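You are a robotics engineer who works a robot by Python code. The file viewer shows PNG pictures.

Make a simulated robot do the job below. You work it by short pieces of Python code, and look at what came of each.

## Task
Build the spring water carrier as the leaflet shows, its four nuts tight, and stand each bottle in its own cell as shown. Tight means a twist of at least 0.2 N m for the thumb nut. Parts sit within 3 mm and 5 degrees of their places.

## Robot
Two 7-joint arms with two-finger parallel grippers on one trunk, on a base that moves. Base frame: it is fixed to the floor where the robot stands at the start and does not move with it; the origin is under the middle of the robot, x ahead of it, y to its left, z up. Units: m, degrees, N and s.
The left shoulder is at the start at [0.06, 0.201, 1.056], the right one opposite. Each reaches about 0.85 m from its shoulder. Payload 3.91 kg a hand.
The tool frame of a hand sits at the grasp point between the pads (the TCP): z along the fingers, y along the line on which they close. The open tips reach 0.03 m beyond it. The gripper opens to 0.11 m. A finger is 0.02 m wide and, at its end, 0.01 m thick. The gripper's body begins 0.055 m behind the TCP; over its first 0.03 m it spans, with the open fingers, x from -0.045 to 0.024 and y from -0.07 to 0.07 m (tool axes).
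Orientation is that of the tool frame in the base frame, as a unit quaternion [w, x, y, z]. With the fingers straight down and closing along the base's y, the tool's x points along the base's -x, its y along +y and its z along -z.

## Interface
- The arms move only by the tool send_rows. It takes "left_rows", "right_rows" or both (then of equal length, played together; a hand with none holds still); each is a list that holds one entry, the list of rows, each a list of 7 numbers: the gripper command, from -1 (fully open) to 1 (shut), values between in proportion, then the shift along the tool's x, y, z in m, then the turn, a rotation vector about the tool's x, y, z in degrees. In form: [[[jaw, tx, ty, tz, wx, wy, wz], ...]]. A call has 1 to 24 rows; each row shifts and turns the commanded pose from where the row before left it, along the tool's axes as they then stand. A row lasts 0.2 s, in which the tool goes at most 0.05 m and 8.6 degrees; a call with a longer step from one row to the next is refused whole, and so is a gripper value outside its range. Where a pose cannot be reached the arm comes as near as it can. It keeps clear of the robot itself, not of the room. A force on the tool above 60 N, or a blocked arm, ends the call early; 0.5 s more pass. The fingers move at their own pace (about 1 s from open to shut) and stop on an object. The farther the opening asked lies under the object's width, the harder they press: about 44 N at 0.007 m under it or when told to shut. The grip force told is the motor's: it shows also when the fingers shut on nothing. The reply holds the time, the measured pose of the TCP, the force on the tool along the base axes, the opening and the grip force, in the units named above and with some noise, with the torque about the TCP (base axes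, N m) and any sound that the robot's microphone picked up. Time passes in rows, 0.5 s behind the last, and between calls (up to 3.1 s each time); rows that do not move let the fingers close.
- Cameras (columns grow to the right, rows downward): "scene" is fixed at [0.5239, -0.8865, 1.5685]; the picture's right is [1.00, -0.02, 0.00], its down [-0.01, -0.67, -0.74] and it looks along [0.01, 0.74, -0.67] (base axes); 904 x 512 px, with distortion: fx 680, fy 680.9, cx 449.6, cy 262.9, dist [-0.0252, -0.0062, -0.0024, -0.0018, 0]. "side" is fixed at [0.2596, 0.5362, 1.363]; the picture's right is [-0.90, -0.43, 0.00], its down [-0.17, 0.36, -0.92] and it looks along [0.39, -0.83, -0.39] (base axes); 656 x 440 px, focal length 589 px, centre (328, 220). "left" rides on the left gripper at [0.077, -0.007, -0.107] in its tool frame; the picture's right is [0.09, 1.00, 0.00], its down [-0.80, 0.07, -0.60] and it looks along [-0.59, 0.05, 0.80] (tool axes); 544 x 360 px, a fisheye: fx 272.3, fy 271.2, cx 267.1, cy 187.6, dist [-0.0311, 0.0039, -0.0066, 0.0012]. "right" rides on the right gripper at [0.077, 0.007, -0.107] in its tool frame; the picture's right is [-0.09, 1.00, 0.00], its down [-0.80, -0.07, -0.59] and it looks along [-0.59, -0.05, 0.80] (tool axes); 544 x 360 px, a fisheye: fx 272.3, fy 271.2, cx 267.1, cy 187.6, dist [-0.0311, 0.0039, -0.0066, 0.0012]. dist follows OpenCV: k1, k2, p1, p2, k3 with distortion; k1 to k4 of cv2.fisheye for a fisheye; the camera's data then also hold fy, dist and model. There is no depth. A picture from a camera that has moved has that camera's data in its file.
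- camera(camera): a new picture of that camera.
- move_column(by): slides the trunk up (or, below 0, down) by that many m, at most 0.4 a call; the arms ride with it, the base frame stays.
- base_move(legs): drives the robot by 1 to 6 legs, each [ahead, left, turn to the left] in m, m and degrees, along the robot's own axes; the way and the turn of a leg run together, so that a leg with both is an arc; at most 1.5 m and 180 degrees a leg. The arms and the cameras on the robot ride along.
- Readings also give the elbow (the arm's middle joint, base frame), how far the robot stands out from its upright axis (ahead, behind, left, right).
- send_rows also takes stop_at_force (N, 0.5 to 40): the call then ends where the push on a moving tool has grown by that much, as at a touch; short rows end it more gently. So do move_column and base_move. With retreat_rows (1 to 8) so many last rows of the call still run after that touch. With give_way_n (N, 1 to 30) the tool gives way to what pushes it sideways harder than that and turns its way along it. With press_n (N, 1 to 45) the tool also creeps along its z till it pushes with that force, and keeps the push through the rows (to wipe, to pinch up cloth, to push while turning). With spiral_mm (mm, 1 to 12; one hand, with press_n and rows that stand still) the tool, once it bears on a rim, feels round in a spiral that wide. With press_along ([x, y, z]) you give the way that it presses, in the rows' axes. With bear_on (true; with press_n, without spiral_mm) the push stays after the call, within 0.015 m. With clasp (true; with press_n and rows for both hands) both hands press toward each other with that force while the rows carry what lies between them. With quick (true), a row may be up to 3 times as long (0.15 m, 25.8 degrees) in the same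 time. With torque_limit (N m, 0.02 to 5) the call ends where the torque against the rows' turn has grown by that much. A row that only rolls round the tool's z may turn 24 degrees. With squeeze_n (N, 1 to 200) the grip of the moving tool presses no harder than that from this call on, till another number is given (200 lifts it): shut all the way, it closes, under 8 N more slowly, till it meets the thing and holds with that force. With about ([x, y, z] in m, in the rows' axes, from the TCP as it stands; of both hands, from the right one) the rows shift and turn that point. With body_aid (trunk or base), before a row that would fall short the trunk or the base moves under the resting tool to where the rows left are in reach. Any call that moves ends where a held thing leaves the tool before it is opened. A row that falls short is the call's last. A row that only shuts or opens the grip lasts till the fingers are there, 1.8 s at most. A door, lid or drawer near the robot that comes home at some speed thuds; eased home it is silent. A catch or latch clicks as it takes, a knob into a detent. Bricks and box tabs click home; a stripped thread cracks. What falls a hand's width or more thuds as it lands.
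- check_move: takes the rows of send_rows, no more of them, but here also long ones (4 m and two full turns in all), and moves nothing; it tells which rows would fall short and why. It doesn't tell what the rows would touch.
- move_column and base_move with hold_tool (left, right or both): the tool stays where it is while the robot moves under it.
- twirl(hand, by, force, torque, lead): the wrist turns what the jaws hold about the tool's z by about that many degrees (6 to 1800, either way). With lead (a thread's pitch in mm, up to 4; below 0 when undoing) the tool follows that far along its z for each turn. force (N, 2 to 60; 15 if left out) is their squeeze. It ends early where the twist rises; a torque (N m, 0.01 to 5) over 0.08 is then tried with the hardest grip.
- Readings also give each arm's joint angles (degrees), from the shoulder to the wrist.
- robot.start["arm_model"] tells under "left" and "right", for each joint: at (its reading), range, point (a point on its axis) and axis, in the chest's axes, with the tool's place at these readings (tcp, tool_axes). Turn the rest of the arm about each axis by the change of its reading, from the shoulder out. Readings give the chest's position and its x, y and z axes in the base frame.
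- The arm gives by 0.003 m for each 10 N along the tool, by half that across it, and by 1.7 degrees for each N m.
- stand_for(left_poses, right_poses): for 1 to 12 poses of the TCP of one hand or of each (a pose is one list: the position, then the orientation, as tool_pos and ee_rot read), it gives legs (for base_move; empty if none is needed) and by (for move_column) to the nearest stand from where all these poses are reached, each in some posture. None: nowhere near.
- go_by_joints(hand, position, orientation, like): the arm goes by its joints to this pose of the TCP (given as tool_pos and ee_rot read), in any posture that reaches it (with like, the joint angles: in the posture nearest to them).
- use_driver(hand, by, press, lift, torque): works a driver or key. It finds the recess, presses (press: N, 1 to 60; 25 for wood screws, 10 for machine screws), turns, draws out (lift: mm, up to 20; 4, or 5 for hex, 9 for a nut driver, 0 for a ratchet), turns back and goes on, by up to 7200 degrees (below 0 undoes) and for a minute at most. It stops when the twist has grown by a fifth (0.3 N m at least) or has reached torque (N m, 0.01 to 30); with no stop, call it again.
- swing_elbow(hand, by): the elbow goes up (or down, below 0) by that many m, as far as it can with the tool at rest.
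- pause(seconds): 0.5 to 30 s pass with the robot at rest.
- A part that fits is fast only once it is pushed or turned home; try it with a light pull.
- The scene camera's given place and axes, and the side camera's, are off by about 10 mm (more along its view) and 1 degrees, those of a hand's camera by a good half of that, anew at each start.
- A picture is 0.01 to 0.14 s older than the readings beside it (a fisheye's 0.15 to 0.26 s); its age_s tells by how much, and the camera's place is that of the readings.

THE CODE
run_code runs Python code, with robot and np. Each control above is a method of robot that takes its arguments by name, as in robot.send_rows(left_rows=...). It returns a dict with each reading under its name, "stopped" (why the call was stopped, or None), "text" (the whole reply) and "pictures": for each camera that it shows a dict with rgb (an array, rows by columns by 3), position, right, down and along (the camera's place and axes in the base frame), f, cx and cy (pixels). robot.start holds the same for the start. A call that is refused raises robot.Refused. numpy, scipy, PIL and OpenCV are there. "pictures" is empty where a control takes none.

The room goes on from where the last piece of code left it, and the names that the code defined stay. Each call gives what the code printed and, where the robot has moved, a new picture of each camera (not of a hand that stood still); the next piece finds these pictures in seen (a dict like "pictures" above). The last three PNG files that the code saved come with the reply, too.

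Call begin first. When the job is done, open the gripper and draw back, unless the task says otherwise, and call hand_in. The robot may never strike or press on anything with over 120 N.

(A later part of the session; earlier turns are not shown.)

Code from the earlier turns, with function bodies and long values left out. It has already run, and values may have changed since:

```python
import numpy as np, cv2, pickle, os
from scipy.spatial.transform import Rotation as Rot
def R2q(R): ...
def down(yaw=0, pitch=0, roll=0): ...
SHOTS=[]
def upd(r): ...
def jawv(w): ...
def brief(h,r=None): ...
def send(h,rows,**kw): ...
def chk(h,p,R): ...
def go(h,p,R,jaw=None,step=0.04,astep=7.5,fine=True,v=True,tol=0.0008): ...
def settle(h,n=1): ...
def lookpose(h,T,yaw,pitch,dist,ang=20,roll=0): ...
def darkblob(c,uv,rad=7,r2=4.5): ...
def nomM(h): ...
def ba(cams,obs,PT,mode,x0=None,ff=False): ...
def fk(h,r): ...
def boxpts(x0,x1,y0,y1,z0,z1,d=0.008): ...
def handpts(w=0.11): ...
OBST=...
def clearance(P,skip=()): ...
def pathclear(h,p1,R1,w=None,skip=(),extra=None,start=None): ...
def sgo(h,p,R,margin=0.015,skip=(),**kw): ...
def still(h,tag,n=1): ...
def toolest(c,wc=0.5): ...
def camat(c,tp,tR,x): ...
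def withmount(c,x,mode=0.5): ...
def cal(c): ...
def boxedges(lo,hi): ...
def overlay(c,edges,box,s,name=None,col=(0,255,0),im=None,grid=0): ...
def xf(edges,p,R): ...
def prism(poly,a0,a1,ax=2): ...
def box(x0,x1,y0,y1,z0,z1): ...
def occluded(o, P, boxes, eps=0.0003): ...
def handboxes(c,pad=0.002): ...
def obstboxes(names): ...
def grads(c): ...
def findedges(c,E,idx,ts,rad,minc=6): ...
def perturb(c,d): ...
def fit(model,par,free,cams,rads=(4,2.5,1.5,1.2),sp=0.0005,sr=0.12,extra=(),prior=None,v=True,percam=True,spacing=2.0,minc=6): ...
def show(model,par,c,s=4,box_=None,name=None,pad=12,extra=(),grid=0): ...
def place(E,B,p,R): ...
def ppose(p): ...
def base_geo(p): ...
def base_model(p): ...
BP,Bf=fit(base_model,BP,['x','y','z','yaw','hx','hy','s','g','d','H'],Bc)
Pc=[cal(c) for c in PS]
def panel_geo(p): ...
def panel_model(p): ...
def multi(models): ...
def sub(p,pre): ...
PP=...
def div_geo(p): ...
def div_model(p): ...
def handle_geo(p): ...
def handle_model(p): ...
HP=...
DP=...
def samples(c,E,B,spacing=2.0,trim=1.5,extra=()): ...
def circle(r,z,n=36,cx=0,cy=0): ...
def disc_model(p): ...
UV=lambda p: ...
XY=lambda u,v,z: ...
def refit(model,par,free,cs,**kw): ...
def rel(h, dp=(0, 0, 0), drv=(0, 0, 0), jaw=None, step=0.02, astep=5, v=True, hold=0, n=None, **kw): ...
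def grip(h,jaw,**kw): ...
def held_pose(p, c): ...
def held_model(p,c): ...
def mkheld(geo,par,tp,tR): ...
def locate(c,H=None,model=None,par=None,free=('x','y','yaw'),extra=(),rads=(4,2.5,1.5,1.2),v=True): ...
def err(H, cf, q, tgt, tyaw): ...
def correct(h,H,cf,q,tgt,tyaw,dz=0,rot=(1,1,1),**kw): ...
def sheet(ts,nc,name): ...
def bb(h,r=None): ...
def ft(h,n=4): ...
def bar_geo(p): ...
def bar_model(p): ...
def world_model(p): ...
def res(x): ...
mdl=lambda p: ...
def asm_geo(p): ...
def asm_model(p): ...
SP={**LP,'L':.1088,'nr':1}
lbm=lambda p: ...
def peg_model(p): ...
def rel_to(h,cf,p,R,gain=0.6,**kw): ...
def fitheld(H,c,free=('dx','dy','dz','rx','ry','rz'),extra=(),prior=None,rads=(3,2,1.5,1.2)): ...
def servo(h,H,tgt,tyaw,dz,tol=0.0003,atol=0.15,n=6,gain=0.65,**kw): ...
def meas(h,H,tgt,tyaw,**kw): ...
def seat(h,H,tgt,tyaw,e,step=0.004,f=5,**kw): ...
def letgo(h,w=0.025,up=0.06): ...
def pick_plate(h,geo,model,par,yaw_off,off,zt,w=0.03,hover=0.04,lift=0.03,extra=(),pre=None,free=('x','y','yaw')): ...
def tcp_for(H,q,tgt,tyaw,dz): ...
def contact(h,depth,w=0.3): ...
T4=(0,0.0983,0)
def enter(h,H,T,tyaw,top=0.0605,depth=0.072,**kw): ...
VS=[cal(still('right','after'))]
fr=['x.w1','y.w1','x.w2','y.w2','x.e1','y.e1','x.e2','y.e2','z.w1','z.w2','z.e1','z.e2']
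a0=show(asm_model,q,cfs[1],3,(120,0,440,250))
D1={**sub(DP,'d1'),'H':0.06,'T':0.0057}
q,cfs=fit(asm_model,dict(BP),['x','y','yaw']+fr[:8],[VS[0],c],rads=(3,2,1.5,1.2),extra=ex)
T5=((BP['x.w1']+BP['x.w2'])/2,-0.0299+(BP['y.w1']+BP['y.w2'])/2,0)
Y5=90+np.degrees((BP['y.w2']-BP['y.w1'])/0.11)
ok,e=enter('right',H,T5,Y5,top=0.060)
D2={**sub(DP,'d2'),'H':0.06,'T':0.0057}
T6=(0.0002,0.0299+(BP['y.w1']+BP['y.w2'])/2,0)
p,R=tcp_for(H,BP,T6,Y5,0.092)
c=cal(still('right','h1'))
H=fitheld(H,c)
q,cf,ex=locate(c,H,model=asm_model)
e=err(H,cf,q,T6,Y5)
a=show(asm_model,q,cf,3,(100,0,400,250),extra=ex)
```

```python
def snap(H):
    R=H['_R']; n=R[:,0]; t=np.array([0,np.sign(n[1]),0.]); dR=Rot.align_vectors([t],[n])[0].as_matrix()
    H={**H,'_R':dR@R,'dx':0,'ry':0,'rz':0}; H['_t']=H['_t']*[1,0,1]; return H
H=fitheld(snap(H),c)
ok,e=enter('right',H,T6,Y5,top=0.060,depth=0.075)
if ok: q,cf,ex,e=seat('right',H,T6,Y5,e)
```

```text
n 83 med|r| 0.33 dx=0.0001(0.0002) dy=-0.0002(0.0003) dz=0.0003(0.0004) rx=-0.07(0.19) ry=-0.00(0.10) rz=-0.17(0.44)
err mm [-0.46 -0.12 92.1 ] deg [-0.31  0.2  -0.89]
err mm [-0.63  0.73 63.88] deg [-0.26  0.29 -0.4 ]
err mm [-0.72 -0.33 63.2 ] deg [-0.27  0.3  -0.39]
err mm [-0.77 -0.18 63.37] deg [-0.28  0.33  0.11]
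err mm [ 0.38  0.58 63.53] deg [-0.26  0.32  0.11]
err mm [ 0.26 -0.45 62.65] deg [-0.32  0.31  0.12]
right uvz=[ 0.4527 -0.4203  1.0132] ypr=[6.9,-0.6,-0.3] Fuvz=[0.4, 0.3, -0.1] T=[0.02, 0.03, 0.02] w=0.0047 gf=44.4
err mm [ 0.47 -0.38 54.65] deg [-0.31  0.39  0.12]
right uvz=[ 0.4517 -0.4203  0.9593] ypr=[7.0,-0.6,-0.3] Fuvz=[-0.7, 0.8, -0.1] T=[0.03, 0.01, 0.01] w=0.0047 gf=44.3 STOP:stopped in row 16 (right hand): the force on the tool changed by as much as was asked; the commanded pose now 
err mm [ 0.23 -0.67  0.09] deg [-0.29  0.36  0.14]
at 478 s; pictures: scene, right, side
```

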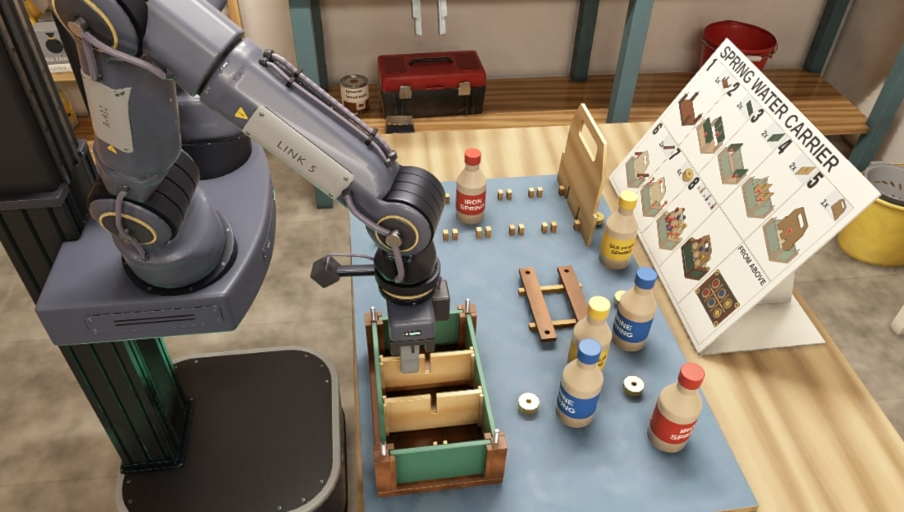

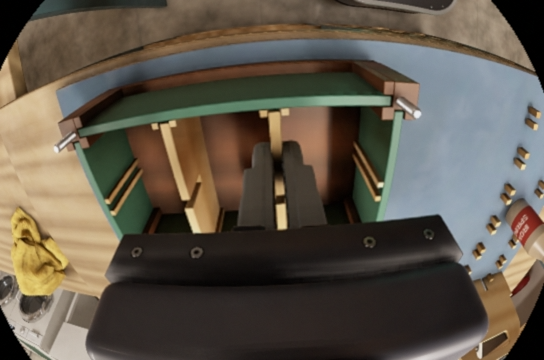

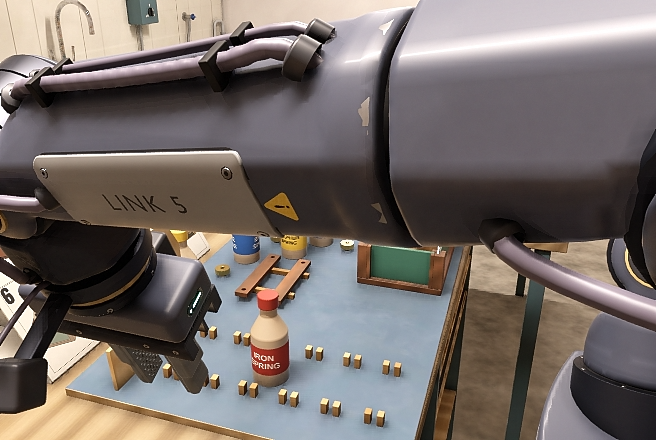

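```python
letgo('right'); BP['_parts']['d2']=(div_geo,D2,(0.0003,T6[1]-0.0003,0),Y5)
VS=[]
for p,y in ((XY(0.49,-0.45,1.02),7),(XY(0.4734,-0.48,1.02),97),(XY(0.4734,-0.42,1.02),97)):
    if sgo('right',p,down(y,0),jaw=jawv(0.08),margin=0.01): VS.append(cal(still('right','after')))
fr2=fr[:8]+['x.d1','y.d1','x.d2','y.d2']; zs=['z.w1','z.w2','z.e1','z.e2','z.d1','z.d2']
for k in fr2+zs: BP.setdefault(k,0)
q,cfs=fit(asm_model,dict(BP),['x','y','yaw']+fr2+zs,VS,rads=(3,2,1.5,1.2))
q,cfs=fit(asm_model,dict(BP),['x','y','yaw']+fr2,VS,rads=(3,2,1.5,1.2))
BP.update({k:q[k] for k in fr2})
sheet([show(asm_model,q,cfs[0],3,(130,20,440,250)),show(asm_model,q,cfs[1],3,(130,0,440,250))],2,'a.png')
sgo('right',XY(0.55,-0.25,1.10),down(97,0),jaw=jawv(0.04))
for z in (1.09,1.038): print(chk('right',XY(0.7606,-0.123,z),down(97,0)))
print(robot.stand_for(right_poses=[list(XY(0.7606,-0.123,z))+R2q(down(97,0)) for z in(1.038,1.09)])['text'])
```

```text
right uvz=[ 0.4517 -0.4205  0.9591] ypr=[7.0,-0.7,-0.3] Fuvz=[-0.2, 0.2, 0.3] T=[0.01, -0.0, 0.01] w=0.0248 gf=0.0
right uvz=[ 0.4515 -0.4201  1.0185] ypr=[7.0,-0.7,-0.3] Fuvz=[0.3, 0.1, -0.1] T=[0.03, 0.02, -0.01] w=0.0248 gf=0.0
right p=[ 0.5416 -0.388   1.0188] ypr=[7.0,0.2,0.1] F=[0.3, -0.2, 0.5] T=[-0.01, 0.01, -0.01] w=0.0807 gf=0.1
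right p=[ 0.5291 -0.4174  1.0205] ypr=[96.8,-0.1,0.1] F=[0.6, -0.5, 0.4] T=[0.03, 0.03, 0.0] w=0.0807 gf=0.0
right p=[ 0.521  -0.3616  1.0217] ypr=[96.8,-0.1,0.1] F=[0.5, 0.5, -0.7] T=[0.0, -0.01, 0.0] w=0.0807 gf=0.1
n 3395 med|r| 0.28 x=0.5246(0.0003) y=-0.3882(0.0003) yaw=7.14(0.07) x.w1=0.0005(0.0001) y.w1=-0.0006(0.0002) x.w2=0.0002(0.0002) y.w2=-0.0008(0.0002) x.e1=0.0002(0.0002) y.e1=0.0003(0.0001) x.e2=0.0006(0.0001) y.e2=0.0000(0.0003) x.d1=0.0003(0.0002) y.d1=-0.0002(0.0001) x.d2=0.0004(0.0002) y.d2=-0.0003(0.0002) z.w1=0.0010(0.0005) z.w2=-0.0003(0.0004) z.e1=-0.0001(0.0004) z.e2=-0.0007(0.0005) z.d1=0.0006(0.0003) z.d2=0.0004(0.0004)
n 3547 med|r| 0.27 x=0.5246(0.0003) y=-0.3882(0.0003) yaw=7.13(0.07) x.w1=0.0004(0.0001) y.w1=-0.0005(0.0002) x.w2=0.0002(0.0001) y.w2=-0.0008(0.0001) x.e1=0.0002(0.0002) y.e1=0.0003(0.0001) x.e2=0.0006(0.0001) y.e2=-0.0002(0.0002) x.d1=0.0004(0.0002) y.d1=-0.0002(0.0001) x.d2=0.0004(0.0002) y.d2=-0.0001(0.0001)
right p=[ 0.5741 -0.1795  1.0996] ypr=[97.2,-0.0,0.0] F=[-0.2, 0.1, -0.3] T=[0.01, -0.01, -0.01] w=0.0405 gf=0.1
right hand would fall short: row 8 (row 8: joint 4 at its end (1 is at the shoulder); short by 0.025 m and 0.0 degrees; no clear posture reaches the last pose from here; it does with the base 0.1 m ahead and 0.0 to the left; it does with the tool turned by [4.0, -30.0, 0.0] degrees about the base axes; with body_aid the robot looks for a place from which the rows are in reach)
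right hand would fall short: row 8 (row 8: joint 4 at its end (1 is at the shoulder); short by 0.005 m and 0.0 degrees; the last pose is in reach with the trunk moved by 0.05 m; with body_aid the robot looks for a place from which the rows are in reach)
legs: [[0.0, 0.0, 60.0]]
by: 0.0
at 493 s; pictures: scene, right, side, a.png
```

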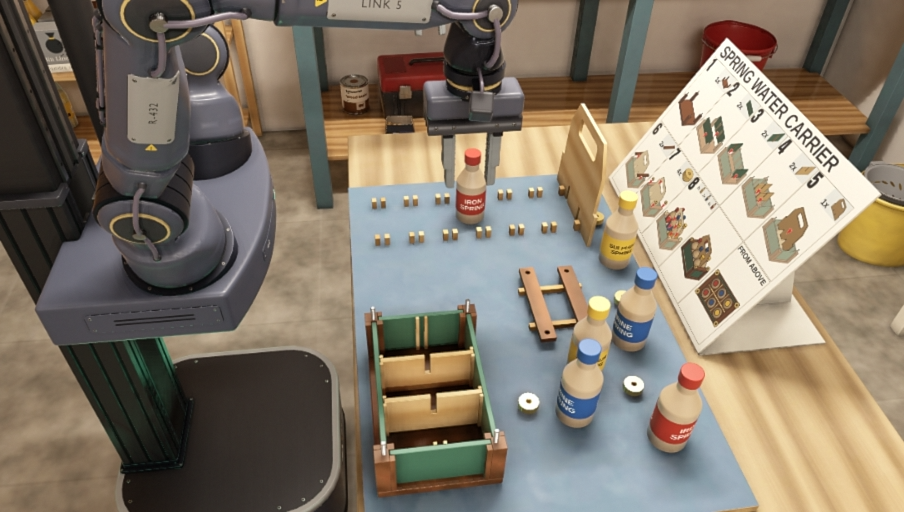

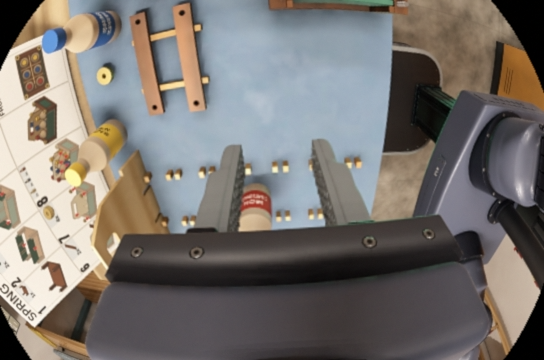

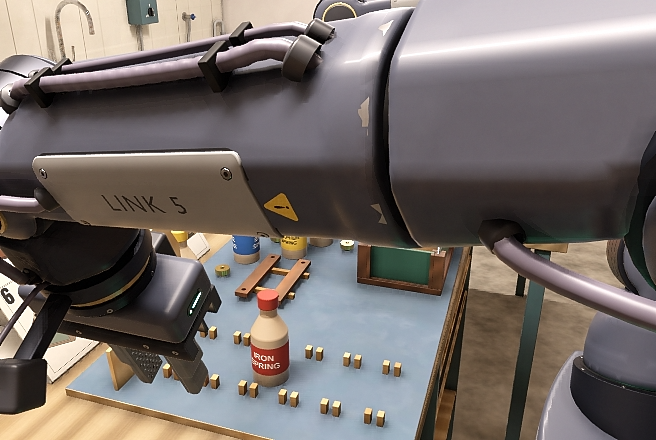

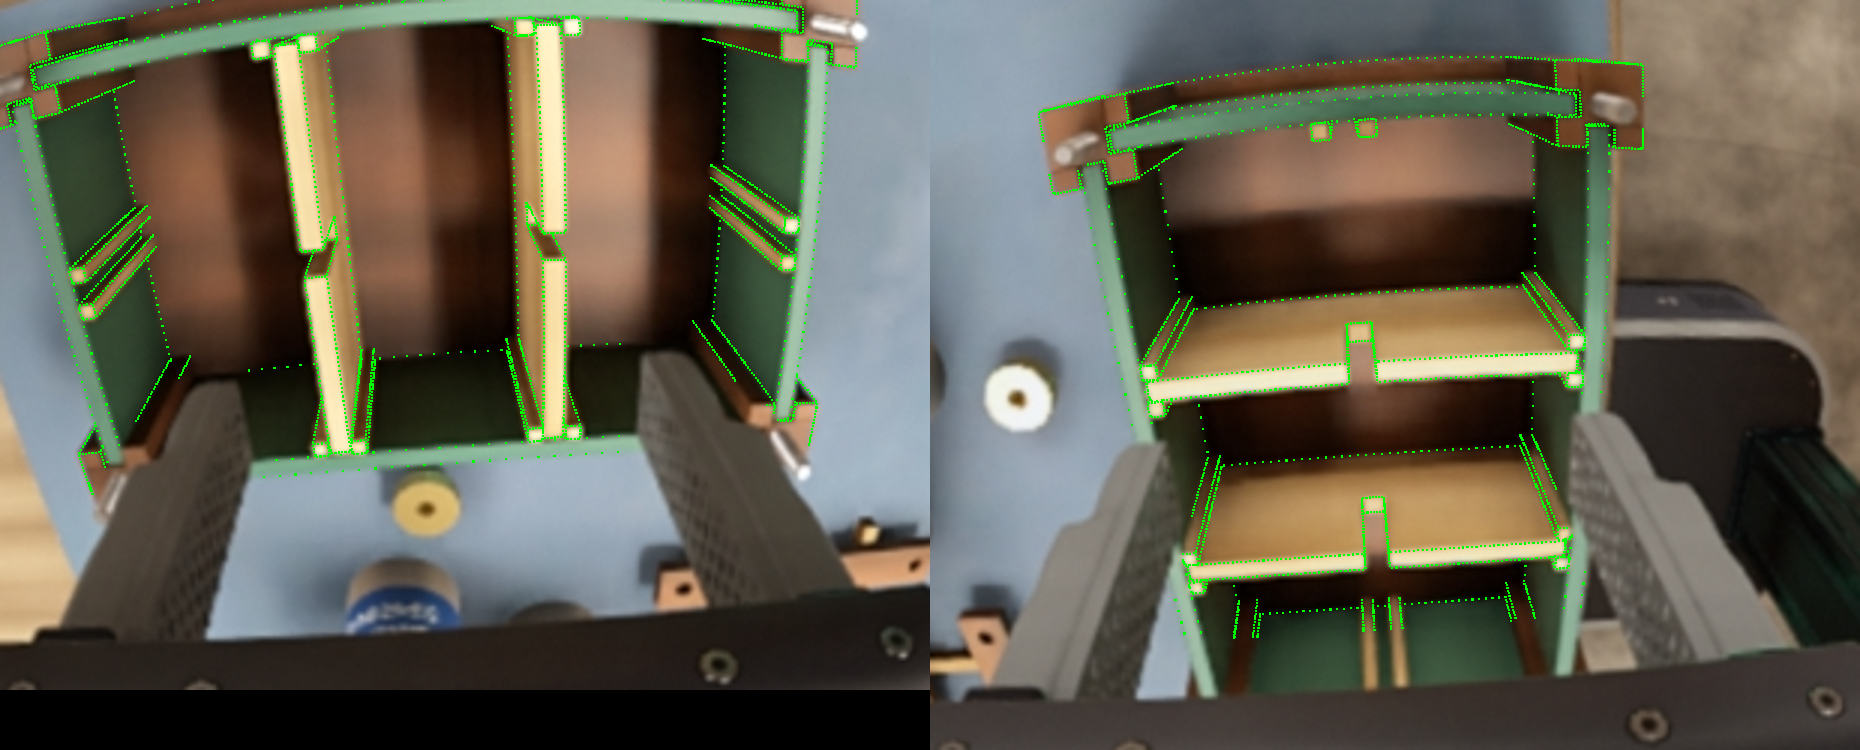

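```python
r=upd(robot.move_column(by=0.08)); print(r['trunk travel left (down, up)'],r['stopped'])
r=upd(robot.base_move(legs=[[0,0.06,0]])); print(r['robot x, y, heading'],UV([*r['robot x, y, heading'][:2],0]),r['stopped'])
print(bb('right'),bb('left'))
for z in (1.09,1.08,1.038): print(chk('right',XY(0.765,-0.123,z),down(97,0)))
sgo('right',XY(0.70,-0.14,1.10),down(97,0))
c1=cal(still('right','hd'))
sgo('right',XY(0.765,-0.15,1.082),down(97,0),margin=0.004)
c2=cal(still('right','hd'))
HP2,cfs=fit(handle_model,HP,['x','y','yaw','T','L','H','L2','H2','L3','ry','Hs'],[c1,c2,cal([c for c in SHOTS if c['tag']=='pre' and c['cam']=='left'][0]),Pc[4],Pc[6],Pc[3]],rads=(2,1.5,1.2),extra=obstboxes(['yel2','yel2c'])+panel_model(sub(PP,'lb'))[1])
print(UV([HP2['x'],HP2['y'],0]))
sheet([show(handle_model,HP2,cfs[0],4,(150,40,350,240)),show(handle_model,HP2,cfs[1],4,(180,40,380,240))],2,'a.png')
```

```text
[-0.581, 0.009] None
[0.0679, 0.0664, 6.9] [0.0755 0.0576 0.    ] None
right uvz=[ 0.5471 -0.1875  1.1789] ypr=[97.2,-0.2,0.0] Fuvz=[0.4, -0.1, 0.2] T=[0.0, 0.03, 0.0] w=0.0405 gf=0.0 left uvz=[0.55   0.262  1.1796] ypr=[-82.8,25.2,0.0] Fuvz=[0.1, -0.4, 0.6] T=[-0.02, 0.03, -0.03] w=0.03 gf=0.0
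every row is in reach
every row is in reach
every row is in reach
right p=[ 0.7122 -0.0553  1.1   ] ypr=[97.1,-0.2,0.0] F=[-0.4, 0.2, -0.2] T=[-0.01, 0.02, -0.03] w=0.0405 gf=0.1
right p=[ 0.7779 -0.0557  1.0825] ypr=[97.0,0.1,0.1] F=[-0.1, 0.8, 0.4] T=[-0.02, -0.01, -0.02] w=0.0405 gf=0.0
n 1125 med|r| 0.24 x=0.7638(0.0003) y=0.0184(0.0003) yaw=7.02(0.09) T=0.0057(0.0001) L=0.1870(0.0004) H=0.1704(0.0003) L2=0.1696(0.0004) H2=0.1248(0.0007) L3=0.1189(0.0007) ry=2.70(0.09) Hs=0.0599(0.0005)
[ 0.7603 -0.0748  0.    ]
at 501 s; pictures: scene, right, left, side, a.png
```

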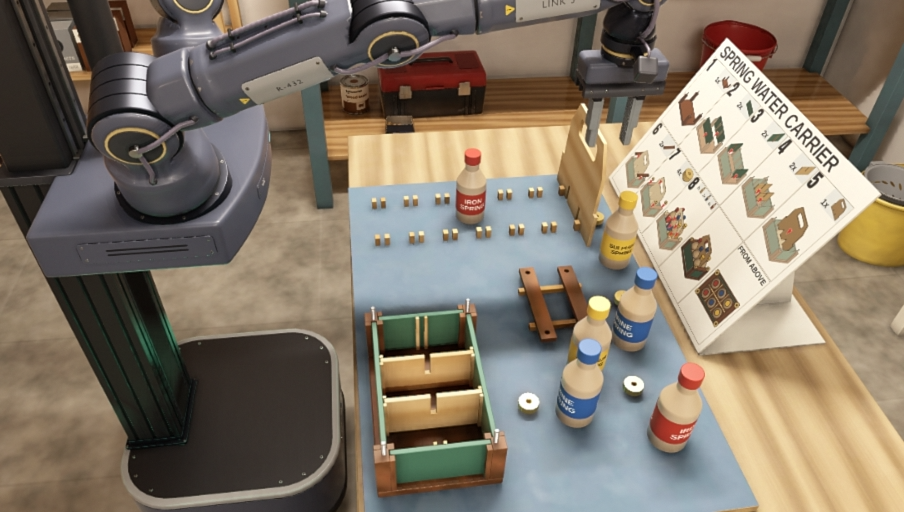

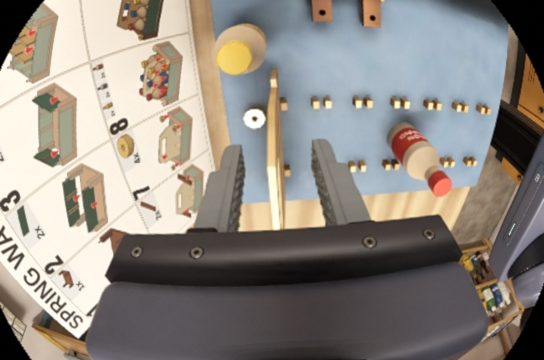

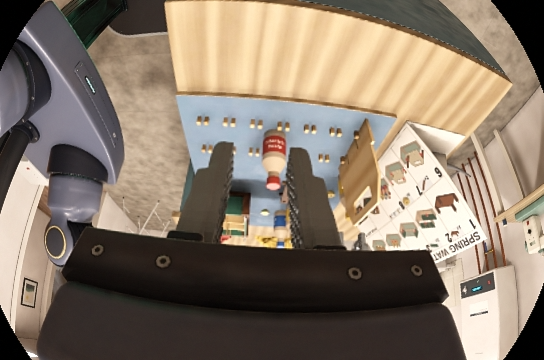

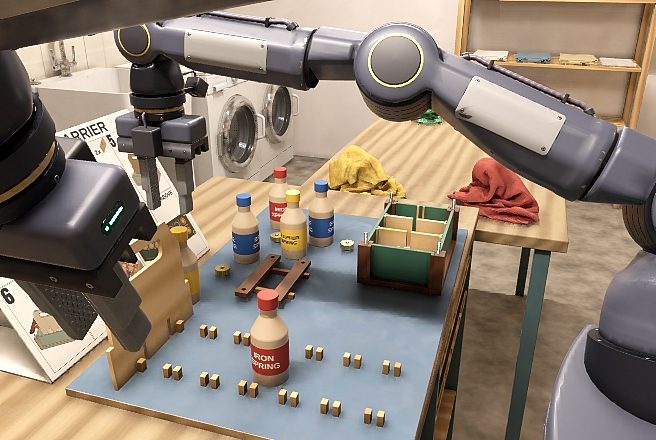

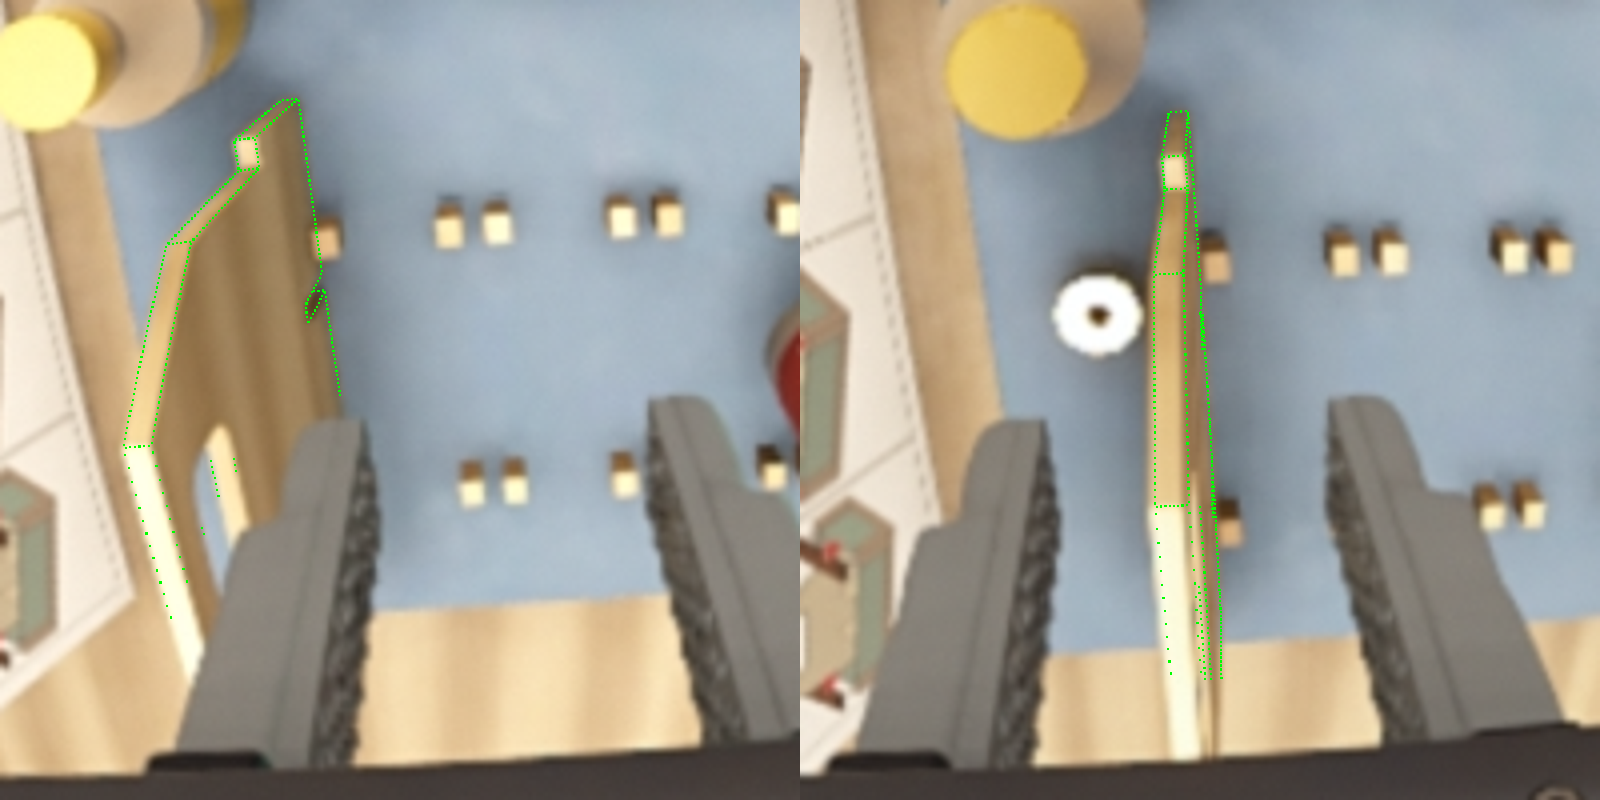

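```python
HP.update({k:HP2[k] for k in('x','y','T','L','H','L2','H2','L3','Hs','ry')})
G=XY(0.7615,-0.123,1.038)
r=rel_to('right',cfs[1],G+[0,0,0.04],down(97,0),step=0.01,stop_at_force=3); assert not r['stopped']
r=rel('right',(0,0,-0.04),step=0.01,stop_at_force=3,hold=2); assert not r['stopped']
c=cal(still('right','hd'))
send('right',[[jawv(0.022),0,0,0,0,0,0]]*2); send('right',[[jawv(0.014),0,0,0,0,0,0]]*2); send('right',[[jawv(0.008),0,0,0,0,0,0]]*2)
grip('right',1.0)
c=cal(still('right','hd')); print(UV(c['ep']))
H=snap(mkheld(handle_geo,{**HP,'ry':0},c['ep'],c['eR'])); print(H['_t'])
r=rel('right',(0,0,0.028),step=0.005,stop_at_force=8,hold=2)
c=cal(still('right','hd')); H=fitheld(H,c,prior={'dx':0.0004,'ry':0.5,'rx':0.5,'dz':0.001})
show(held_model,H,c,6,(210,40,330,200),'a.png')
```

```text
move [-3.6 26.3 -5.1] [-0.1  -0.1   0.07]
right uvz=[ 0.7614 -0.1223  1.0776] ypr=[97.0,0.1,0.1] Fuvz=[-0.6, 0.5, -0.7] T=[0.0, 0.04, -0.02] w=0.0405 gf=0.2
right uvz=[ 0.7609 -0.1221  1.0379] ypr=[97.0,0.1,0.1] Fuvz=[0.0, -0.4, -0.3] T=[-0.01, -0.03, -0.04] w=0.0405 gf=0.1
right uvz=[ 0.7614 -0.122   1.0383] ypr=[97.1,-0.1,-0.1] Fuvz=[0.1, 0.0, 0.1] T=[-0.03, 0.03, 0.01] w=0.0057 gf=44.3
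[ 0.761  -0.1212  1.0381]
[-0.0467  0.      0.166 ]
right uvz=[ 0.7604 -0.1238  1.0663] ypr=[96.9,0.3,-0.0] Fuvz=[-0.0, -0.2, -1.0] T=[-0.04, -0.02, -0.02] w=0.0057 gf=44.1
n 132 med|r| 0.16 dx=-0.0003(0.0002) dy=0.0010(0.0005) dz=0.0000(0.0009) rx=-0.26(0.30) ry=-0.01(0.13) rz=-0.18(0.42)
at 512 s; pictures: scene, right, side, a.png
```

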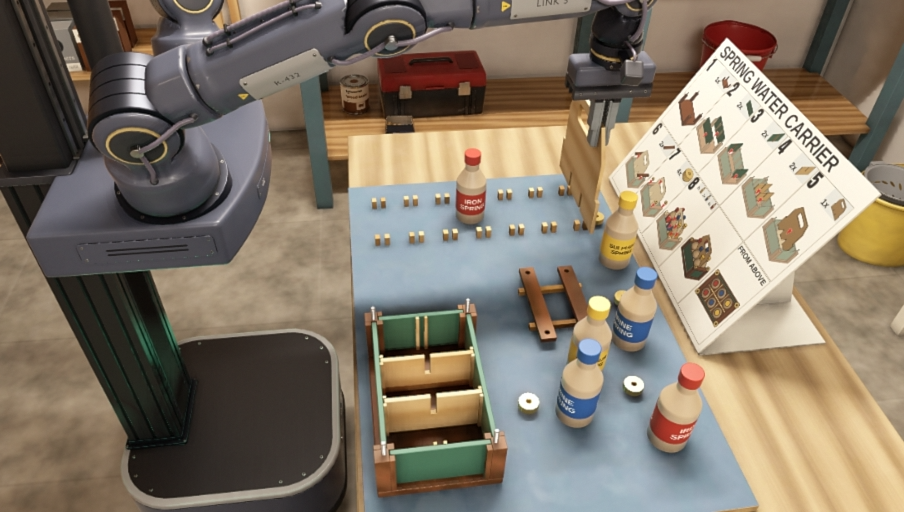

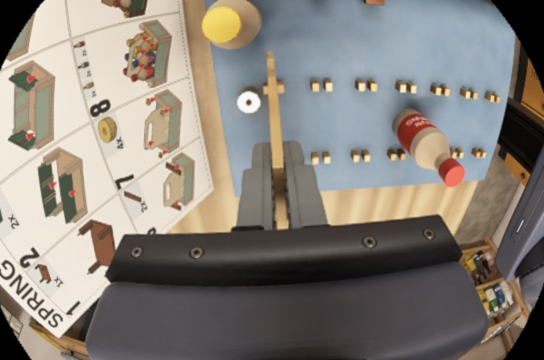

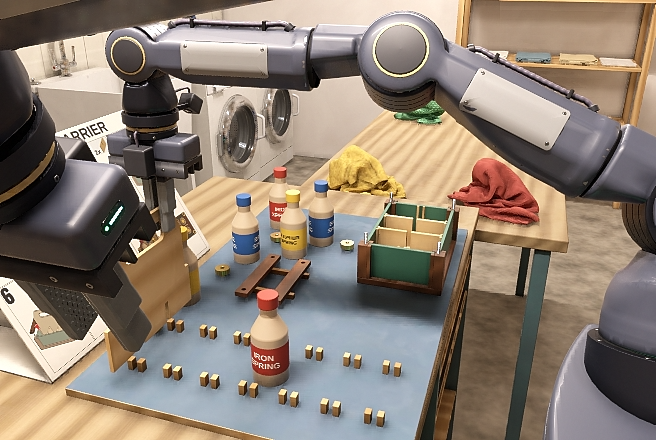

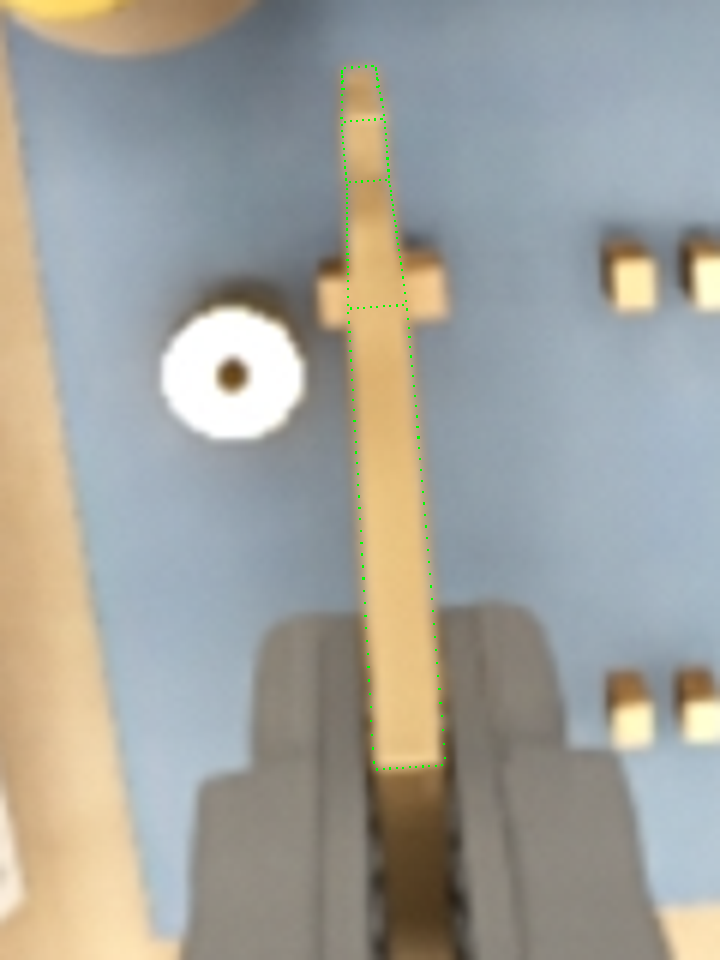

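```python
for k in('handle','handle2','handle3'): OBST.pop(k)
go('right',XY(0.69,-0.123,1.12),down(97,0),step=0.015)
go('right',XY(0.66,-0.13,1.185),down(97,0),step=0.02)
go('right',XY(0.52,-0.33,1.185),down(97,0),step=0.025)
T7=(0.0005,-0.0004,0); p,R=tcp_for(H,BP,T7,0,0.10); print(UV(p))
go('right',p+[0,0,0.025],R,step=0.025); go('right',p,R,step=0.015)
c=cal(still('right','h1')); H=fitheld(H,c,prior={'dx':0.0004,'ry':0.5,'rx':0.3,'dz':0.001}); q,cf,ex=locate(c,H,model=asm_model); e=err(H,cf,q,T7,0)
a=show(asm_model,q,cf,4,(170,20,390,250),extra=ex); sheet([a,show(held_model,H,cf,6,(210,40,330,180))],2,'a.png')
```

```text
right p=[ 0.7015 -0.038   1.1205] ypr=[97.0,0.0,0.2] F=[0.7, -0.2, -1.1] T=[-0.02, -0.01, 0.0] w=0.0057 gf=43.9
right p=[ 0.6696 -0.0475  1.1848] ypr=[97.0,0.0,0.2] F=[-0.2, 0.2, -0.9] T=[-0.03, 0.0, -0.02] w=0.0057 gf=44.5
right p=[ 0.5572 -0.2653  1.1843] ypr=[97.1,-0.0,-0.3] F=[-0.1, 0.1, -0.9] T=[-0.05, 0.02, -0.03] w=0.0057 gf=44.4
[ 0.4739 -0.4965  1.1499]
right p=[ 0.5292 -0.4331  1.174 ] ypr=[97.1,-0.4,-0.2] F=[0.6, -0.7, -1.9] T=[-0.06, -0.01, 0.02] w=0.0057 gf=44.2
right p=[ 0.5313 -0.434   1.1515] ypr=[97.1,0.3,0.2] F=[0.3, 0.1, -0.6] T=[-0.01, -0.01, 0.02] w=0.0057 gf=44.1
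n 132 med|r| 0.29 dx=-0.0003(0.0002) dy=0.0008(0.0005) dz=0.0004(0.0009) rx=-0.34(0.24) ry=-0.07(0.14) rz=-0.12(0.43)
n 668 med|r| 0.20 x=0.5241(0.0007) y=-0.3867(0.0006) yaw=7.22(0.14)
err mm [  0.5    0.39 101.91] deg [-0.02  0.26 -0.23]
at 524 s; pictures: scene, right, side, a.png
```

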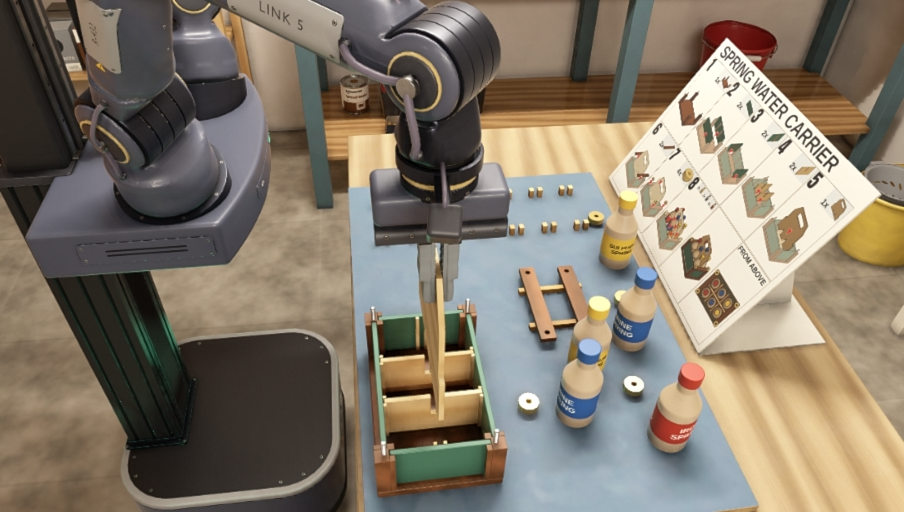

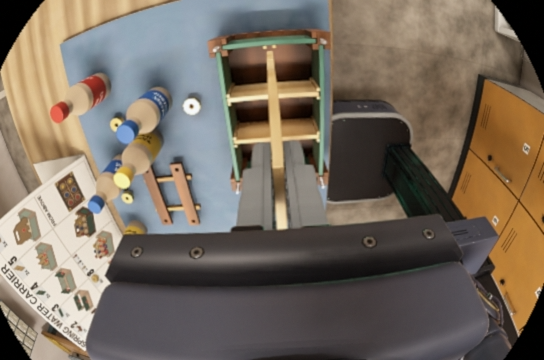

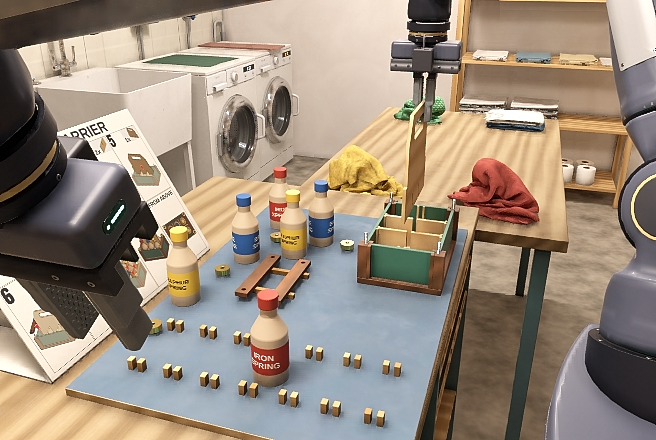

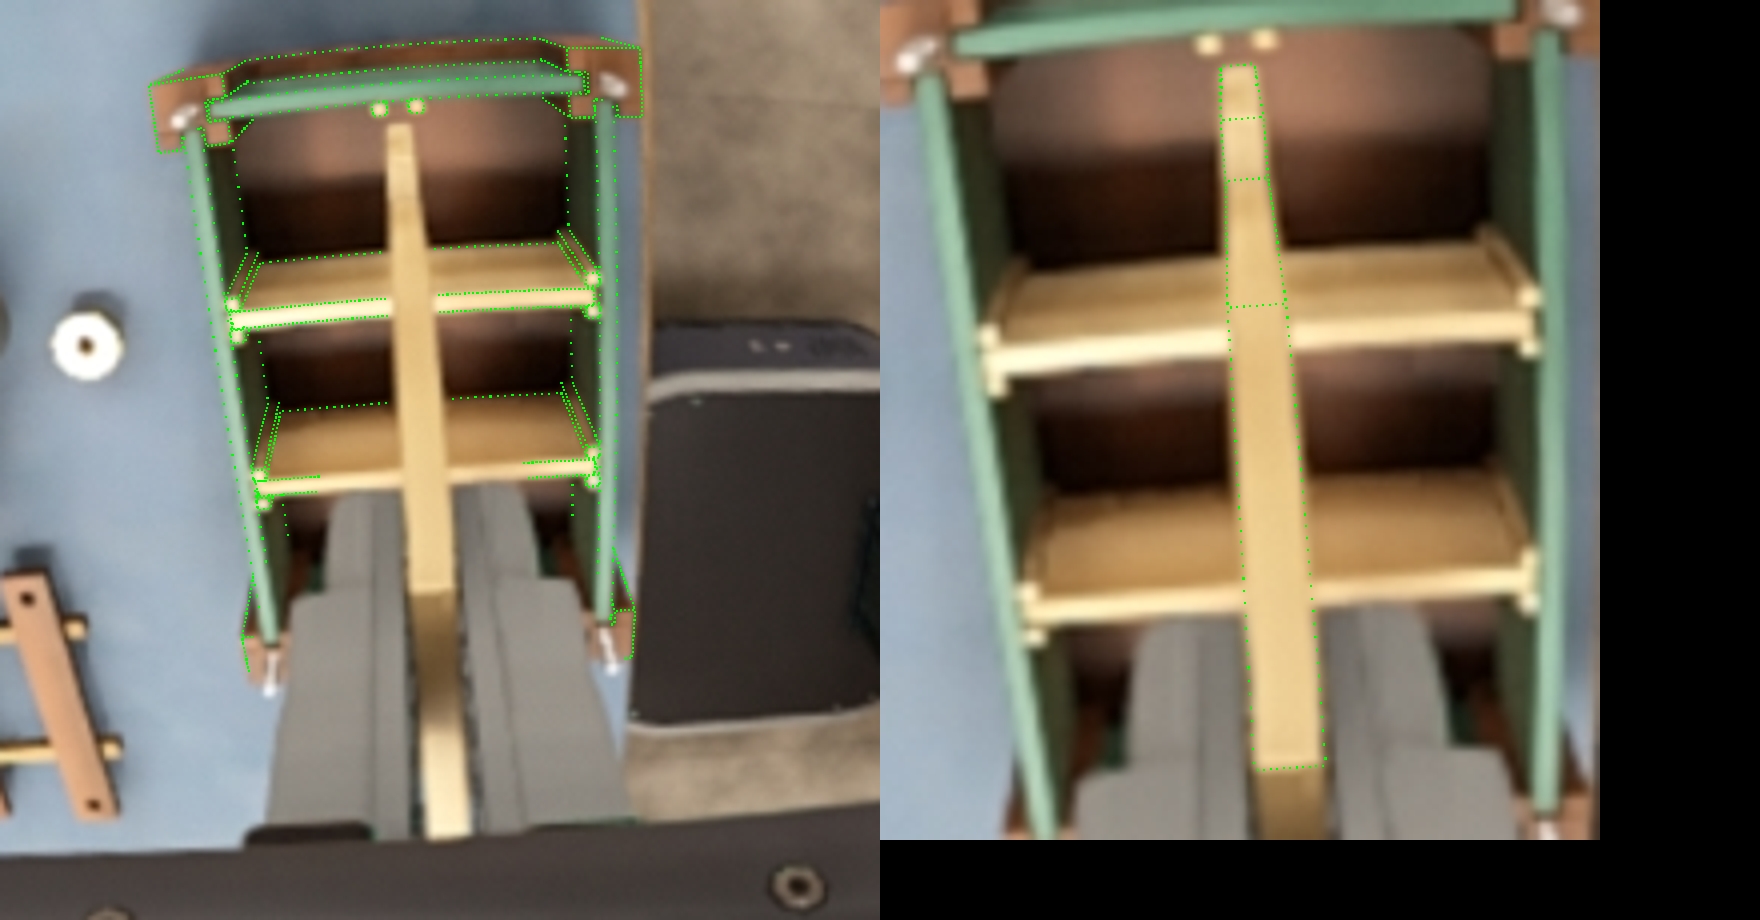

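```python
ok,e=enter('right',H,T7,0,top=0.060,depth=0.166)
```

```text
err mm [  0.47   0.42 101.86] deg [-0.01  0.26 -0.21]
err mm [ 0.79 -1.16 62.11] deg [-0.04  0.26 -0.16]
err mm [ 0.38 -0.19 62.78] deg [ 0.    0.31 -0.17]
err mm [ 0.38 -0.22 62.81] deg [ 0.02  0.3  -0.19]
err mm [-0.35  0.32 62.75] deg [-0.01  0.25 -0.19]
err mm [ 0.1   0.16 63.56] deg [ 0.03  0.26 -0.2 ]
right uvz=[ 0.4745 -0.4978  1.1039] ypr=[97.1,0.1,0.2] Fuvz=[-0.0, -0.1, -1.0] T=[-0.05, 0.01, -0.02] w=0.0057 gf=44.5
err mm [-0.16  0.03 54.87] deg [ 0.02  0.22 -0.17]
at 536 s; pictures: scene, right, side
```

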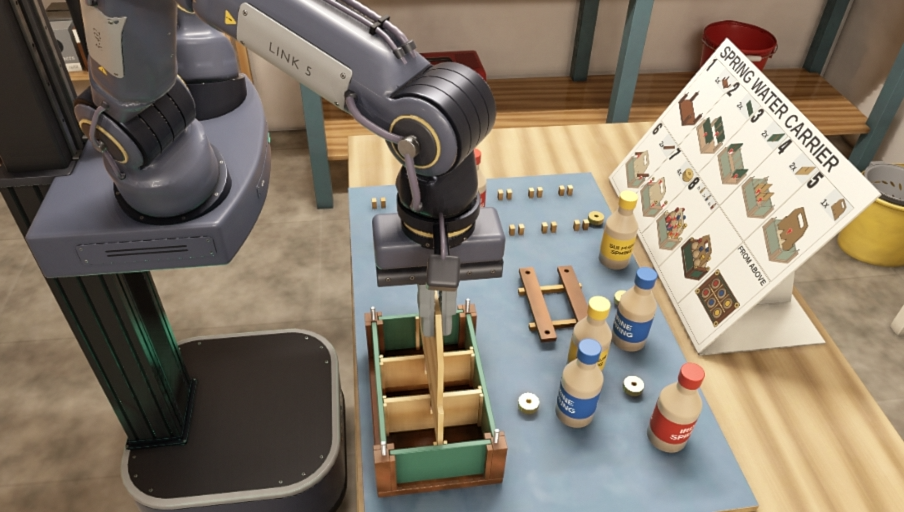

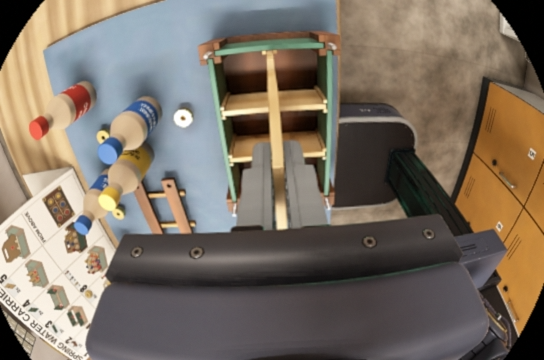

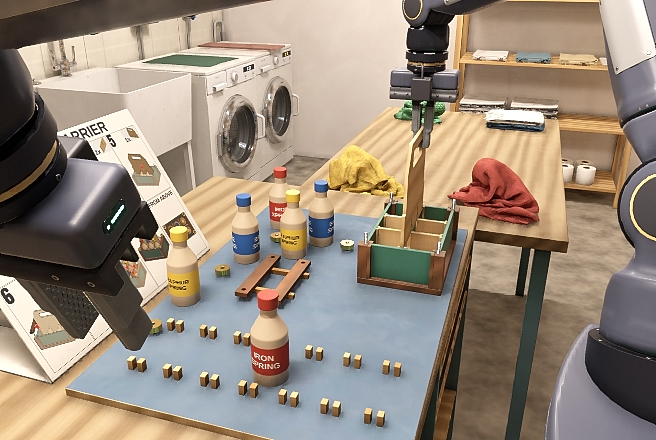

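```python
r=rel('right',(0,0,-0.021),step=0.003,stop_at_force=3,hold=2)
q,cf,ex,e=meas('right',H,T7,0)
if not r['stopped']:
    r=rel('right',(0,0,-0.010),step=0.001,stop_at_force=3,hold=2)
    q,cf,ex,e=meas('right',H,T7,0)
    if not r['stopped']: q,cf,ex,e=seat('right',H,T7,0,e,step=0.003,f=4)
```

```text
right uvz=[ 0.4745 -0.4965  1.0833] ypr=[97.1,0.1,0.2] Fuvz=[0.5, 0.0, -0.6] T=[-0.09, 0.0, -0.03] w=0.0057 gf=44.0
err mm [-0.3   0.16 34.34] deg [-0.04  0.25 -0.2 ]
right uvz=[ 0.4746 -0.4984  1.0783] ypr=[97.1,0.0,0.3] Fuvz=[-0.9, -0.4, 0.2] T=[-0.11, 0.02, 0.03] w=0.0057 gf=44.2 STOP:stopped in row 9 (right hand): the force on the tool changed by as much as was asked; the commanded pose now l
err mm [-0.27 -0.39 28.58] deg [-0.07  0.3  -0.15]
at 541 s; pictures: scene, right, side
```

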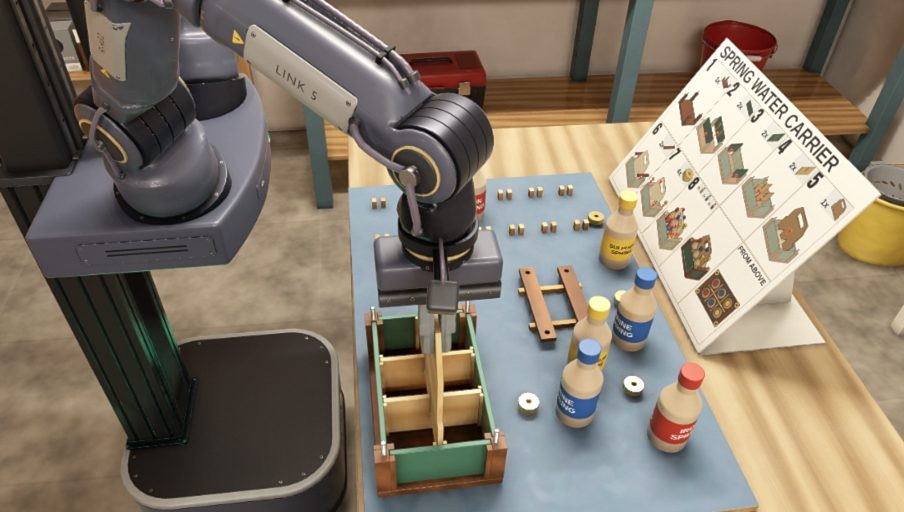

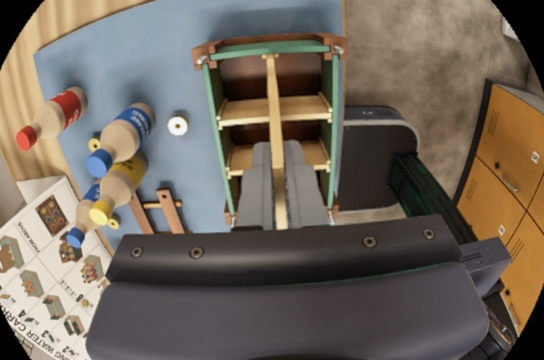

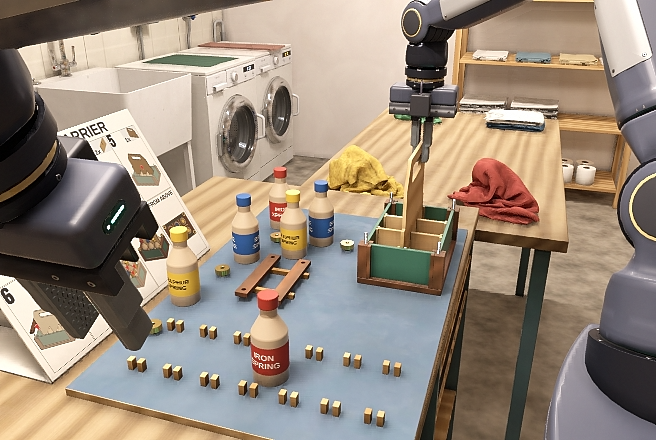

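```python
rel('right',(0,0.0006,0.0015),hold=2)
q,cf,ex,e=meas('right',H,T7,0)
r=rel('right',(0,0,-0.007),step=0.001,stop_at_force=3,hold=2)
q,cf,ex,e=meas('right',H,T7,0)
if not r['stopped']: q,cf,ex,e=seat('right',H,T7,0,e,step=0.003,f=4)
```

```text
right uvz=[ 0.4743 -0.4961  1.08  ] ypr=[97.1,0.0,0.3] Fuvz=[-0.2, -0.3, -0.9] T=[-0.08, -0.0, 0.01] w=0.0057 gf=44.4
err mm [-0.7   0.08 30.28] deg [-0.25  0.25 -0.14]
right uvz=[ 0.4748 -0.4968  1.0787] ypr=[97.1,0.2,0.3] Fuvz=[-0.7, -0.0, -0.8] T=[-0.19, -0.07, 0.0] w=0.0057 gf=43.9 STOP:stopped in row 4 (right hand): the force on the tool changed by as much as was asked; the commanded pose now l
err mm [-0.64 -0.03 29.23] deg [-0.2   0.29 -0.17]
at 544 s; pictures: scene, side
```

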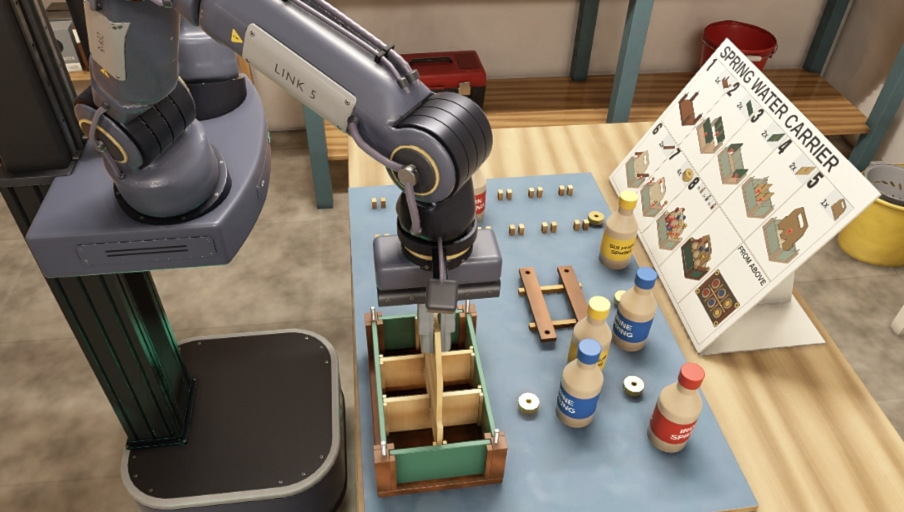

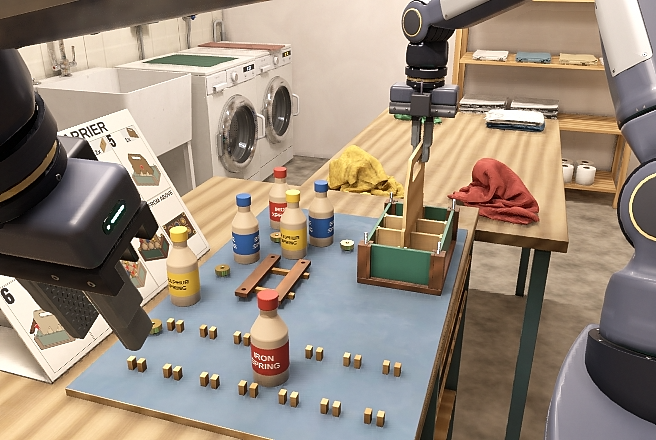

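```python
F0,T0=ft('right',4)
rel('right',(0,0,-0.0012),hold=2); contact('right',0.166,w=0.9)
q,cf,ex,e=meas('right',H,T7,0)
print(bb('left'))
```

```text
F [ 0.1  -0.52 -0.9 ] T [-0.117 -0.028 -0.003] z 1.0791
right uvz=[ 0.4737 -0.4967  1.0773] ypr=[97.1,0.0,0.3] Fuvz=[0.1, -1.1, -0.7] T=[-0.16, 0.03, 0.0] w=0.0057 gf=44.1
F [-0.13 -1.14 -0.86] T [-0.195  0.014  0.027] z 1.0771
err mm [-0.38 -0.09 27.36] deg [-0.18  0.28 -0.06]
left uvz=[0.5494 0.2591 1.1811] ypr=[-82.8,25.1,0.1] Fuvz=[0.1, -0.3, 0.2] T=[0.01, -0.0, -0.04] w=0.03 gf=0.0
at 549 s; pictures: scene, side
```

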